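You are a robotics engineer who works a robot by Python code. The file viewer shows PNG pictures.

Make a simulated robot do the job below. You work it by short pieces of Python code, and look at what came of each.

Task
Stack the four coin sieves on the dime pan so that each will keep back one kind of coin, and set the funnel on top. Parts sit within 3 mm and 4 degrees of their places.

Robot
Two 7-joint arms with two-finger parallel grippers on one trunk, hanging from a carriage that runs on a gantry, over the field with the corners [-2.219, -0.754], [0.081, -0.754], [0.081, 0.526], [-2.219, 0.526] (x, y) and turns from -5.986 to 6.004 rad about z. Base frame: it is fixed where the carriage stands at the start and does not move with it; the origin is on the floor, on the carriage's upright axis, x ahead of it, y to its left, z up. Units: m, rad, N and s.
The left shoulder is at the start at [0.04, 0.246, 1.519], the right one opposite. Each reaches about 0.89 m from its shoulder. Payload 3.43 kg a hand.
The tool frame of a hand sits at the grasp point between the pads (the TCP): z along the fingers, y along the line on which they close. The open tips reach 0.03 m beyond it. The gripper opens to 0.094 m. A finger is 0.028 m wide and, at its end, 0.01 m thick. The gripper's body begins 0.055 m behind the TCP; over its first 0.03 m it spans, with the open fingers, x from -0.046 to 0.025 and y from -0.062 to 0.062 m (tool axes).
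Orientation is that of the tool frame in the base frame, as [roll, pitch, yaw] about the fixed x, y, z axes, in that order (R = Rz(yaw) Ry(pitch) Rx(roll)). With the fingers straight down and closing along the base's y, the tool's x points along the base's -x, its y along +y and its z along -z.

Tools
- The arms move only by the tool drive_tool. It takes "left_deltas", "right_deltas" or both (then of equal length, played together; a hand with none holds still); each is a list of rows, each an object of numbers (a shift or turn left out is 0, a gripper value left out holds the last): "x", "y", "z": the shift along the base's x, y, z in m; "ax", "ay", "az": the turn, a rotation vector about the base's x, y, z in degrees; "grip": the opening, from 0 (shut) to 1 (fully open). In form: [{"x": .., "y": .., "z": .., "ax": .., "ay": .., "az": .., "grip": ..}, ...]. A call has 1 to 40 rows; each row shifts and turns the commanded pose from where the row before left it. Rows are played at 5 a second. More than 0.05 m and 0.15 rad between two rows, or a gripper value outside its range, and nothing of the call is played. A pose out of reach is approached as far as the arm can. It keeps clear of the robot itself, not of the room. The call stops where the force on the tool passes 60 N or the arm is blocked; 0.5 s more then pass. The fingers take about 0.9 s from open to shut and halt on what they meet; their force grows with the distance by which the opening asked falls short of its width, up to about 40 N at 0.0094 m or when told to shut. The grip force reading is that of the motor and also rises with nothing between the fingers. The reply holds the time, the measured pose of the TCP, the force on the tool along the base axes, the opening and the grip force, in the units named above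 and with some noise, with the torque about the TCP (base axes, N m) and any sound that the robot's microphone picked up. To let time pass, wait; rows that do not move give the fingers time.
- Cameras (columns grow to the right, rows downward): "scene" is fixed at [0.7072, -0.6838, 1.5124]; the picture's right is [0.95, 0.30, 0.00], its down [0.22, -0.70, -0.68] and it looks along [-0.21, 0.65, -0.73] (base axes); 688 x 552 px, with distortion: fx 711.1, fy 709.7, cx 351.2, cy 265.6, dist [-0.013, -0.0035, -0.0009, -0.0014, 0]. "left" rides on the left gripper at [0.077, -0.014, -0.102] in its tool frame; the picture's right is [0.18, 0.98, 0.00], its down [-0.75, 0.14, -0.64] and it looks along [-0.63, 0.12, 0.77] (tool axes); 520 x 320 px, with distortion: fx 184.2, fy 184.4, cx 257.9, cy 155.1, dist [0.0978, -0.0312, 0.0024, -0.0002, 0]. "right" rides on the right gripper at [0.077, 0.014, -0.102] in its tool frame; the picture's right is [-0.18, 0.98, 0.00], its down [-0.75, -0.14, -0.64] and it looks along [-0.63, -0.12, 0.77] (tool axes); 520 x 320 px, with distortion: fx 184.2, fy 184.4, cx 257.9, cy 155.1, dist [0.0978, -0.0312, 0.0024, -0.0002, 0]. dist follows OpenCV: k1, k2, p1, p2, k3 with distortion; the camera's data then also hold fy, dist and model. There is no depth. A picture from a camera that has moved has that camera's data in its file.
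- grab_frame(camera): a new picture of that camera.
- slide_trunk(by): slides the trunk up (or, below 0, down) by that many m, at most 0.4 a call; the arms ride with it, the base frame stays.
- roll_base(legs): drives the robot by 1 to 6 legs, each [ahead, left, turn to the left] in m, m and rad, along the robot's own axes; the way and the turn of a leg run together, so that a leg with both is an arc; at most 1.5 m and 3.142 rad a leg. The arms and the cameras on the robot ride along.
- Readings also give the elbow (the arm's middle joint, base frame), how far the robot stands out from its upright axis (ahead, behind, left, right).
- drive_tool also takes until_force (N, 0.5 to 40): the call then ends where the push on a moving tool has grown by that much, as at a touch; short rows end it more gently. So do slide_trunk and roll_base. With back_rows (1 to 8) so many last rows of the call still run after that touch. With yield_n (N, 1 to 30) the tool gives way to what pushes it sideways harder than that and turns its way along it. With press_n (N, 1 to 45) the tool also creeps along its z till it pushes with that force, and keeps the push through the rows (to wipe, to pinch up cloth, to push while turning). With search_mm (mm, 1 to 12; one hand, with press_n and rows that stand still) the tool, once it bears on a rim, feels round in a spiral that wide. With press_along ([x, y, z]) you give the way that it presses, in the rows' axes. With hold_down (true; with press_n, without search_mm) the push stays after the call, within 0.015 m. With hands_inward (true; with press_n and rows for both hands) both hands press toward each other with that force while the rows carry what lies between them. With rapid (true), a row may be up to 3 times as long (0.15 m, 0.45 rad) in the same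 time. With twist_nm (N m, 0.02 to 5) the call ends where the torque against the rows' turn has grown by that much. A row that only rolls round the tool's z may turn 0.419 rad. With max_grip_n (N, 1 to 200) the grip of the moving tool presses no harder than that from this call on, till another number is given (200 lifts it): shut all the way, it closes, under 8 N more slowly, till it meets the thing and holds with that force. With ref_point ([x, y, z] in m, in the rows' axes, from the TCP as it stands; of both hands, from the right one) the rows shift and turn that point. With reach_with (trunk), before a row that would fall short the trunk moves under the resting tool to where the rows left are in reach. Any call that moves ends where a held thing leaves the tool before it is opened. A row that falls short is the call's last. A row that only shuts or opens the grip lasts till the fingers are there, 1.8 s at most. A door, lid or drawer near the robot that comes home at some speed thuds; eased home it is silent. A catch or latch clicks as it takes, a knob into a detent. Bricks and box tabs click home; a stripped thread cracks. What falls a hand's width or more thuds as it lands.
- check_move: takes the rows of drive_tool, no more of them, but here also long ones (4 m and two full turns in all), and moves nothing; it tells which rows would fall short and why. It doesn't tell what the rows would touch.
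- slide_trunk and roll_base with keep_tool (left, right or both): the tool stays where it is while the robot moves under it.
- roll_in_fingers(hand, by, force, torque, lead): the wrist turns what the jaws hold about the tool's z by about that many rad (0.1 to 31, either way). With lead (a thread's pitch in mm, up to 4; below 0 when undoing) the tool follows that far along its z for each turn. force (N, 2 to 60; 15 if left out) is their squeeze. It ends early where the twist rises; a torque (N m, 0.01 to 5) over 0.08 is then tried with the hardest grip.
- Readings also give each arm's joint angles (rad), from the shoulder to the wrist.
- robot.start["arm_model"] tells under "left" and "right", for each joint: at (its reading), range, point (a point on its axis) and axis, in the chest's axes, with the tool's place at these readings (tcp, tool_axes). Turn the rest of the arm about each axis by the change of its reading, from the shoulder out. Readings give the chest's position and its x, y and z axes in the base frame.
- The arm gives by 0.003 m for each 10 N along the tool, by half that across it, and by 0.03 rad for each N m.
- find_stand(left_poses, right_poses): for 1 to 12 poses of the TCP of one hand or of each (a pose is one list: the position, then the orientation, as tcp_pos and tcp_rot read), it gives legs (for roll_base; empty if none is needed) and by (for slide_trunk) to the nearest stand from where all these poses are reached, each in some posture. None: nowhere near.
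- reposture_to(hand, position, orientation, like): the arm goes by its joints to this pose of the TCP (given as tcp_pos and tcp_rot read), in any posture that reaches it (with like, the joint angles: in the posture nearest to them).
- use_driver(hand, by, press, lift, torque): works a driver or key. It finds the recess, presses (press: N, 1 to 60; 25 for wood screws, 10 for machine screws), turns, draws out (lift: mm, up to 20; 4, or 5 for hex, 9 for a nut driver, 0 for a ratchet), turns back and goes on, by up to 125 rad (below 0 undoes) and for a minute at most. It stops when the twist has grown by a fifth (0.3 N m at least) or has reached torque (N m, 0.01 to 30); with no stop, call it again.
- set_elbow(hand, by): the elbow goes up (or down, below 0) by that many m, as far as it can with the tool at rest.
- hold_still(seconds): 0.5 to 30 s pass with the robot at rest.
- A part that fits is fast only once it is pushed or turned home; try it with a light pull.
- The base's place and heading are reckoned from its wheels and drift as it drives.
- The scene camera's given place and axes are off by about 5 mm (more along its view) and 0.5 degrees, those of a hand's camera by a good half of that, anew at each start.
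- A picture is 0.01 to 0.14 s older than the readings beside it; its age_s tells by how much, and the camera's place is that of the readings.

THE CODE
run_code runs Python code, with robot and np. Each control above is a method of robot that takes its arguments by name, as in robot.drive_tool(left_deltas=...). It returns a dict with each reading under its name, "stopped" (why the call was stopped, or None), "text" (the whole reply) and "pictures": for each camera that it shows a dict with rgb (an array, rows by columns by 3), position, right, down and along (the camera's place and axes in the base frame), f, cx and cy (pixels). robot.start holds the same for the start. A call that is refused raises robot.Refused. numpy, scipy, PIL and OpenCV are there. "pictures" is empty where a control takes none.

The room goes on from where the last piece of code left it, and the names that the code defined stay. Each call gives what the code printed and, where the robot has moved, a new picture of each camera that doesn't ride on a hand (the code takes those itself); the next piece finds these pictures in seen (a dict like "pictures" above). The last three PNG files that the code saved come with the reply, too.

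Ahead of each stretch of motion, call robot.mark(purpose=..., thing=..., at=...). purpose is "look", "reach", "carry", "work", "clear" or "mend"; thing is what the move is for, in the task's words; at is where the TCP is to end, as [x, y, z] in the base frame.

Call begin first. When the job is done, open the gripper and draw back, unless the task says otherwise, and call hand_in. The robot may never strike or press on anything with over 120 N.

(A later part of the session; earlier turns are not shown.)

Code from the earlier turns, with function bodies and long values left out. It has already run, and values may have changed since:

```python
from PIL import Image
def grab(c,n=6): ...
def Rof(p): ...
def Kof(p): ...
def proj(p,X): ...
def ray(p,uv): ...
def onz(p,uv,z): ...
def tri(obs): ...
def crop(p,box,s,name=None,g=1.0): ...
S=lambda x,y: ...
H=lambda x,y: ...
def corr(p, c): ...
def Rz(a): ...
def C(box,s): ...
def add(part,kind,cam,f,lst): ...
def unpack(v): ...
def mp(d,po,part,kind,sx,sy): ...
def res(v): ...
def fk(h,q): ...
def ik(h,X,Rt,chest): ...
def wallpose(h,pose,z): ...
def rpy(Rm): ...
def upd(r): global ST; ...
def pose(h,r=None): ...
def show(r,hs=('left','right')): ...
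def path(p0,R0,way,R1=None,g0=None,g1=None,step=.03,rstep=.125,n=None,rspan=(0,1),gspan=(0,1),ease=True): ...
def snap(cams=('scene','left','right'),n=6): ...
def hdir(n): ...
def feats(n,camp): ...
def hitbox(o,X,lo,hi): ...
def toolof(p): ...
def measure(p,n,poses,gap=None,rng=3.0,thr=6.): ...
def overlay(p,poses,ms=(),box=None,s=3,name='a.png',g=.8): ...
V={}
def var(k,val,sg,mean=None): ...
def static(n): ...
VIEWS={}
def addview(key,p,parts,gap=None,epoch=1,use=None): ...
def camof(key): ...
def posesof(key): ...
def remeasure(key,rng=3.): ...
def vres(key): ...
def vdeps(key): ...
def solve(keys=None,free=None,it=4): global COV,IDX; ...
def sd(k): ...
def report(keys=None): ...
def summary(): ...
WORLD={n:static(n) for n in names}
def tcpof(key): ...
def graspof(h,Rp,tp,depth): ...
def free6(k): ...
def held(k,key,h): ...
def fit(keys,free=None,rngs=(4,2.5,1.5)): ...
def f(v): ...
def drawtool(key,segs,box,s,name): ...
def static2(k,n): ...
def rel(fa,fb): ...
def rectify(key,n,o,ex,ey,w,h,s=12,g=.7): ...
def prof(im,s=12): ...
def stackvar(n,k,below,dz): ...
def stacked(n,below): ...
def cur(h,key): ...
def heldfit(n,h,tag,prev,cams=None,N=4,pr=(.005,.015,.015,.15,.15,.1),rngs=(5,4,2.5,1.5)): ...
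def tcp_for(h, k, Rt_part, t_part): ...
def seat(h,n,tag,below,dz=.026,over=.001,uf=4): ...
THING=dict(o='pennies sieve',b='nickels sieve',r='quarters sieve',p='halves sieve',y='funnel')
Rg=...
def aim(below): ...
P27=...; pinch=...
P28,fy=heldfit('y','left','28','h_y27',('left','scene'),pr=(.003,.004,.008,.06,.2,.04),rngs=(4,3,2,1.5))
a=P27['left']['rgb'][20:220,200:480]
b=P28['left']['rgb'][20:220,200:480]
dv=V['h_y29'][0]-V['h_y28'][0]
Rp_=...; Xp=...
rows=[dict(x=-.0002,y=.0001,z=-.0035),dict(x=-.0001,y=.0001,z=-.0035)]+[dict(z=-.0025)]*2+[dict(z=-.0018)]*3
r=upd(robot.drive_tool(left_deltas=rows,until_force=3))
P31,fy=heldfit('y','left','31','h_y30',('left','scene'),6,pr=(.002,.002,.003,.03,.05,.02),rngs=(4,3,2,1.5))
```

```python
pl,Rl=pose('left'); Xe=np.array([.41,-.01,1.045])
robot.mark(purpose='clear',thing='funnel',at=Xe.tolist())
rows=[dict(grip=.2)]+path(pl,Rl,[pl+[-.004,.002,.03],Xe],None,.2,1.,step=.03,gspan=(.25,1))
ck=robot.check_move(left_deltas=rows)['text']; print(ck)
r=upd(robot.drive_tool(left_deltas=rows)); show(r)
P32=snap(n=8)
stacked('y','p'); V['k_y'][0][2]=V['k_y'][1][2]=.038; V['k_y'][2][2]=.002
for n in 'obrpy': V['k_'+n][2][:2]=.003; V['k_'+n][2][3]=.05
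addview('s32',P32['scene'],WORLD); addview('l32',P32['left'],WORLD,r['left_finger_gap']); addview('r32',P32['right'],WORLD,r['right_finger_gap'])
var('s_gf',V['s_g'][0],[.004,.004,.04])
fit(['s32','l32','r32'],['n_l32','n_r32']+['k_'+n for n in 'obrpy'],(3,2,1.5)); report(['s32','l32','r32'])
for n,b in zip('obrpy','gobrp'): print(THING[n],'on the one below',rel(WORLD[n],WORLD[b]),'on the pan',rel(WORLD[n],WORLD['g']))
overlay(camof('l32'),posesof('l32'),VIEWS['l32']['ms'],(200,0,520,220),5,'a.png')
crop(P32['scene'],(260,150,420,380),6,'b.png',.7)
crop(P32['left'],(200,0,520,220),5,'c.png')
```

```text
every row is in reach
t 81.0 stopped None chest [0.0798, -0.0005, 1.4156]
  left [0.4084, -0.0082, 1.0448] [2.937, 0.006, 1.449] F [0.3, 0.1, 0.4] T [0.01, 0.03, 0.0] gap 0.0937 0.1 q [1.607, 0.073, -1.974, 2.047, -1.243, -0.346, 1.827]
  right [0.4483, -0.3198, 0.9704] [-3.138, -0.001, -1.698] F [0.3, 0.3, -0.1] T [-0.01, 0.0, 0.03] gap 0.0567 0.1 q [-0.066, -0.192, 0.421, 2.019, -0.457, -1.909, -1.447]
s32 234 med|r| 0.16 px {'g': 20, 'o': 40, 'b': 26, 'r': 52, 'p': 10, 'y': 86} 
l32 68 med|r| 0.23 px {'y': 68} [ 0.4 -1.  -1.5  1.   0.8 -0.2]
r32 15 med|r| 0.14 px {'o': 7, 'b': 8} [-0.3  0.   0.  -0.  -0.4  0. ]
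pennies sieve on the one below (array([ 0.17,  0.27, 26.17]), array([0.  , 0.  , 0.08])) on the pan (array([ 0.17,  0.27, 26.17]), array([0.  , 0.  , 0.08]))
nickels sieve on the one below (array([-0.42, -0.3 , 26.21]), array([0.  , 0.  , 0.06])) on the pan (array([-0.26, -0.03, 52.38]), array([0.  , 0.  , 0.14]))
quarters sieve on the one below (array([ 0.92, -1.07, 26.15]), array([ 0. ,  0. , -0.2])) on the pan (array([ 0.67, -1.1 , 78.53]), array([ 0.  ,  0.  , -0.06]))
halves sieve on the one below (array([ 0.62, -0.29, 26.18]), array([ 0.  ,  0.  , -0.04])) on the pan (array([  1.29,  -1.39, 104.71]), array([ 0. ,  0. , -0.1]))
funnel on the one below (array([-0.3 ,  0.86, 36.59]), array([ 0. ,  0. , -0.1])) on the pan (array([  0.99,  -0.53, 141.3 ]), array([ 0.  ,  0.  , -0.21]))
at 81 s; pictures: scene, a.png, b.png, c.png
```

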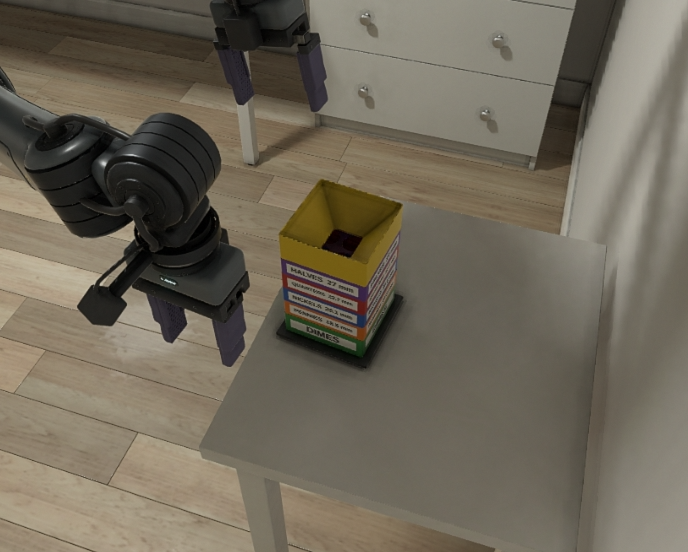

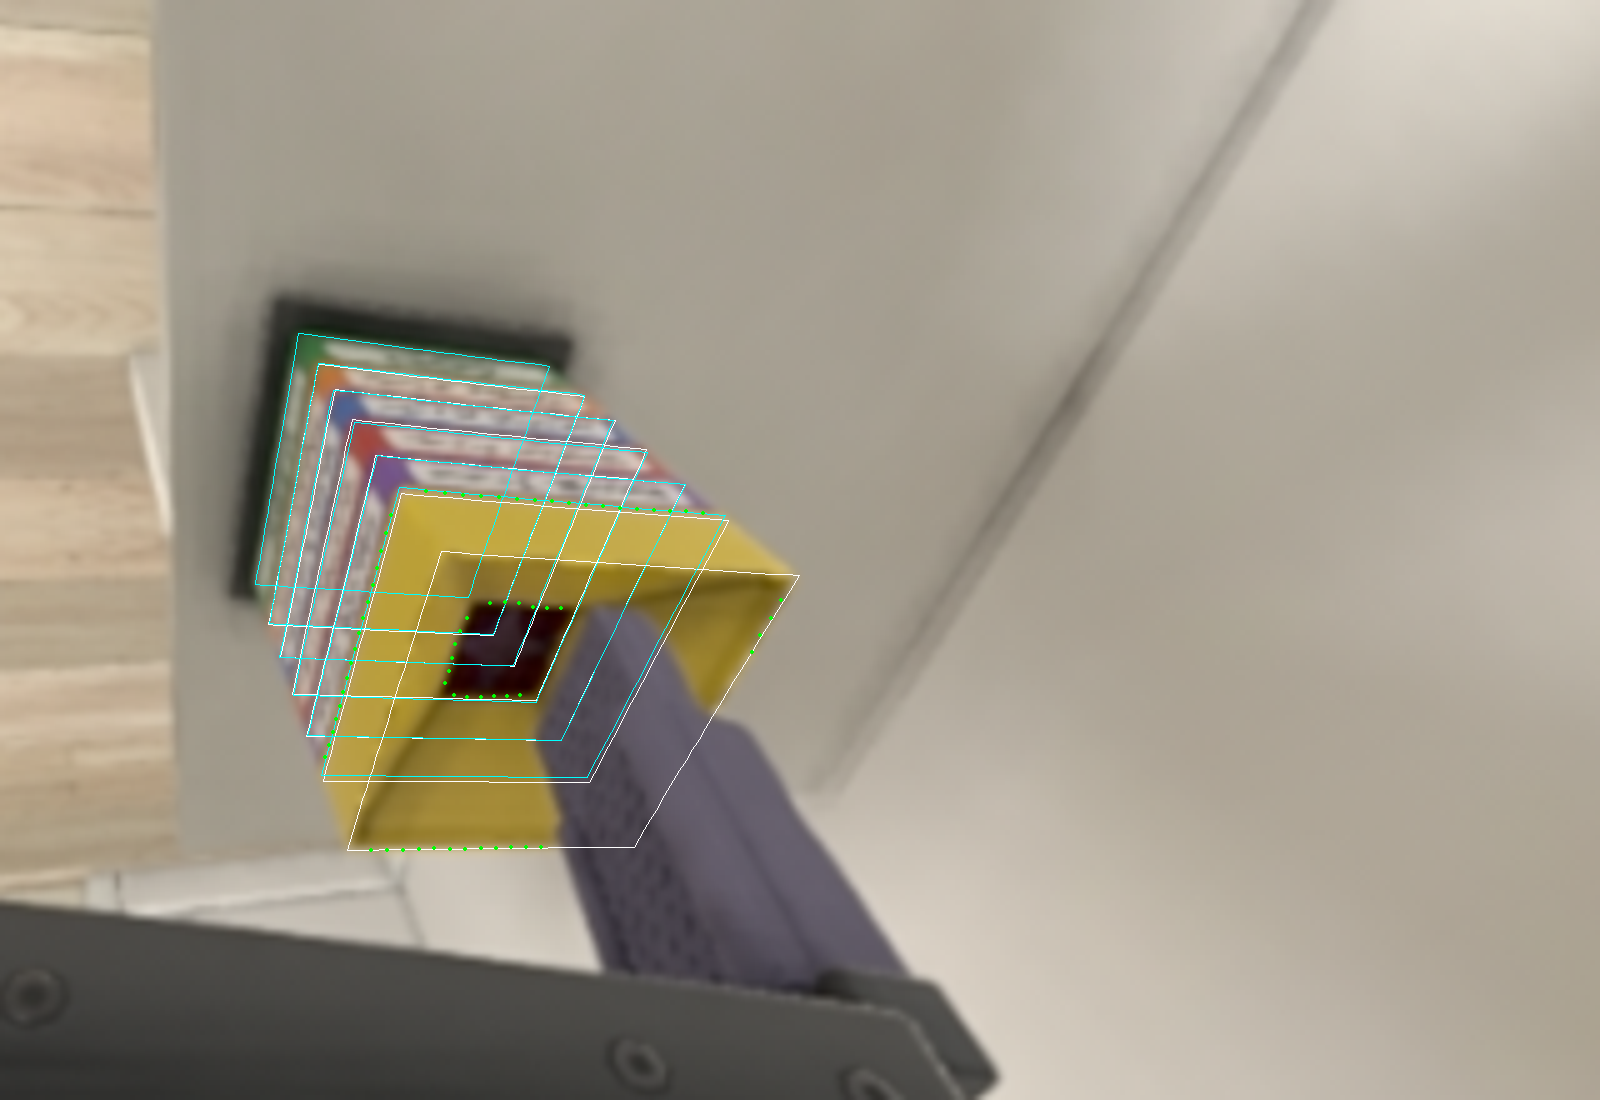

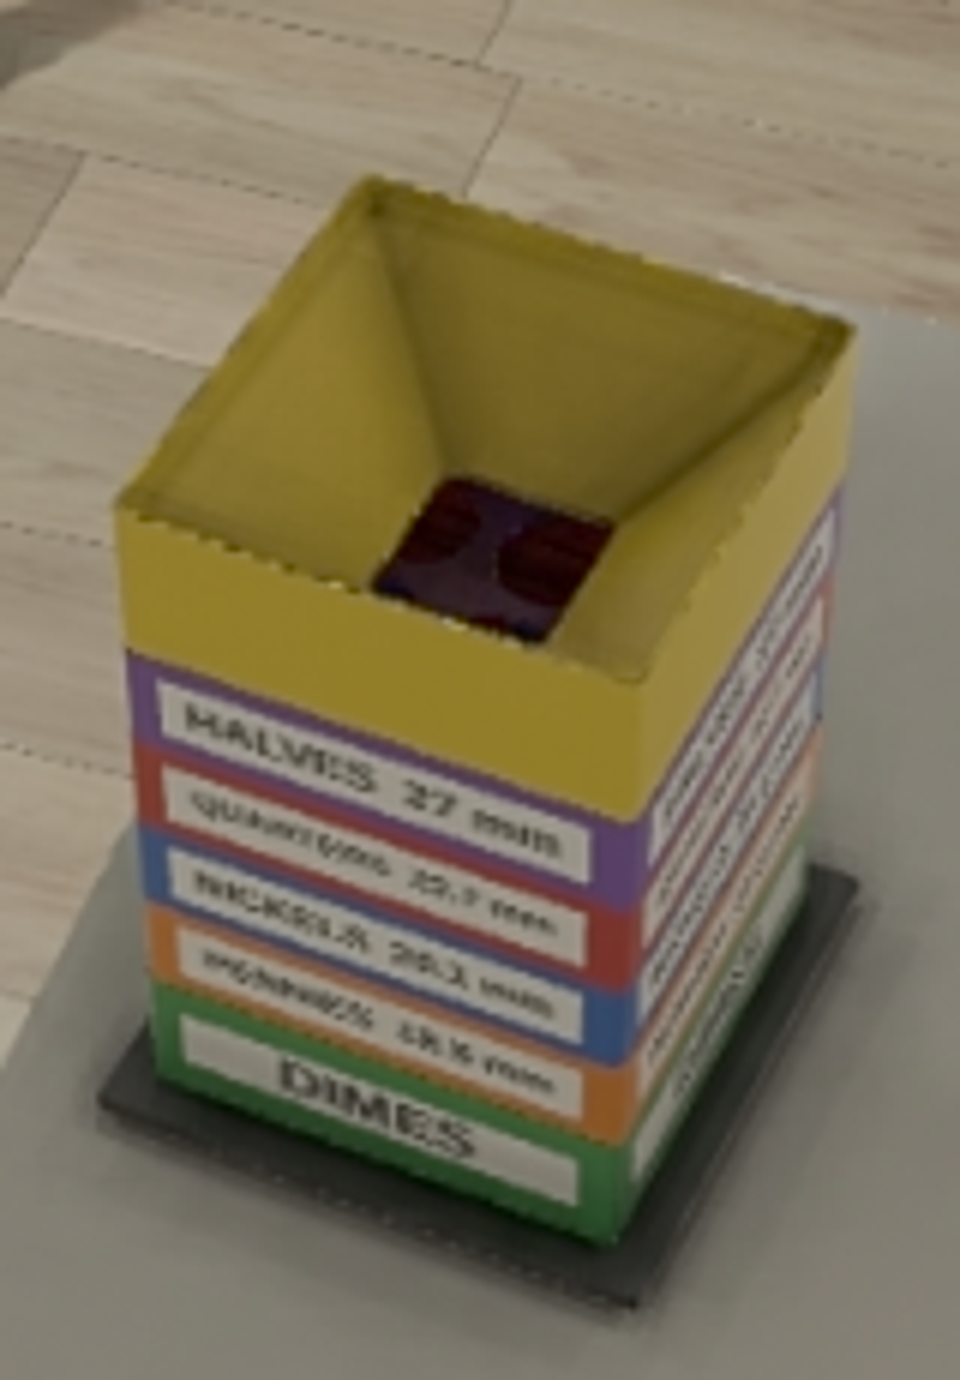

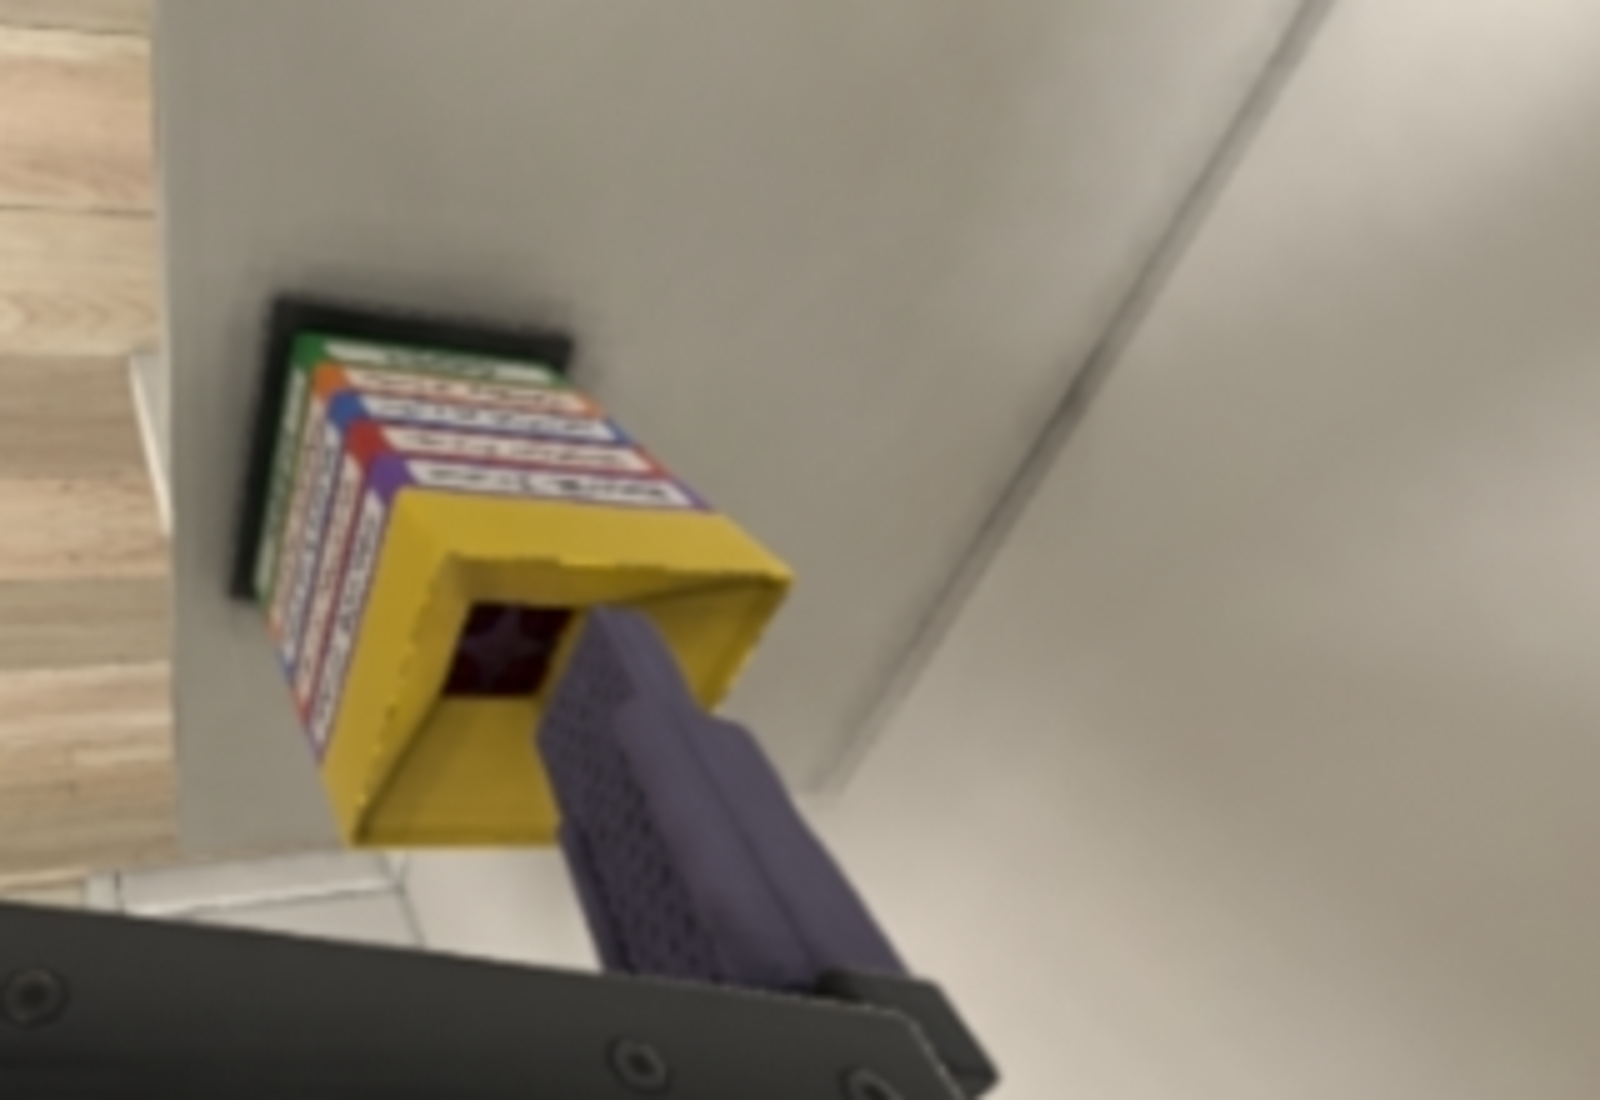

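Request:
hand_in()

```text
Handed in.
```

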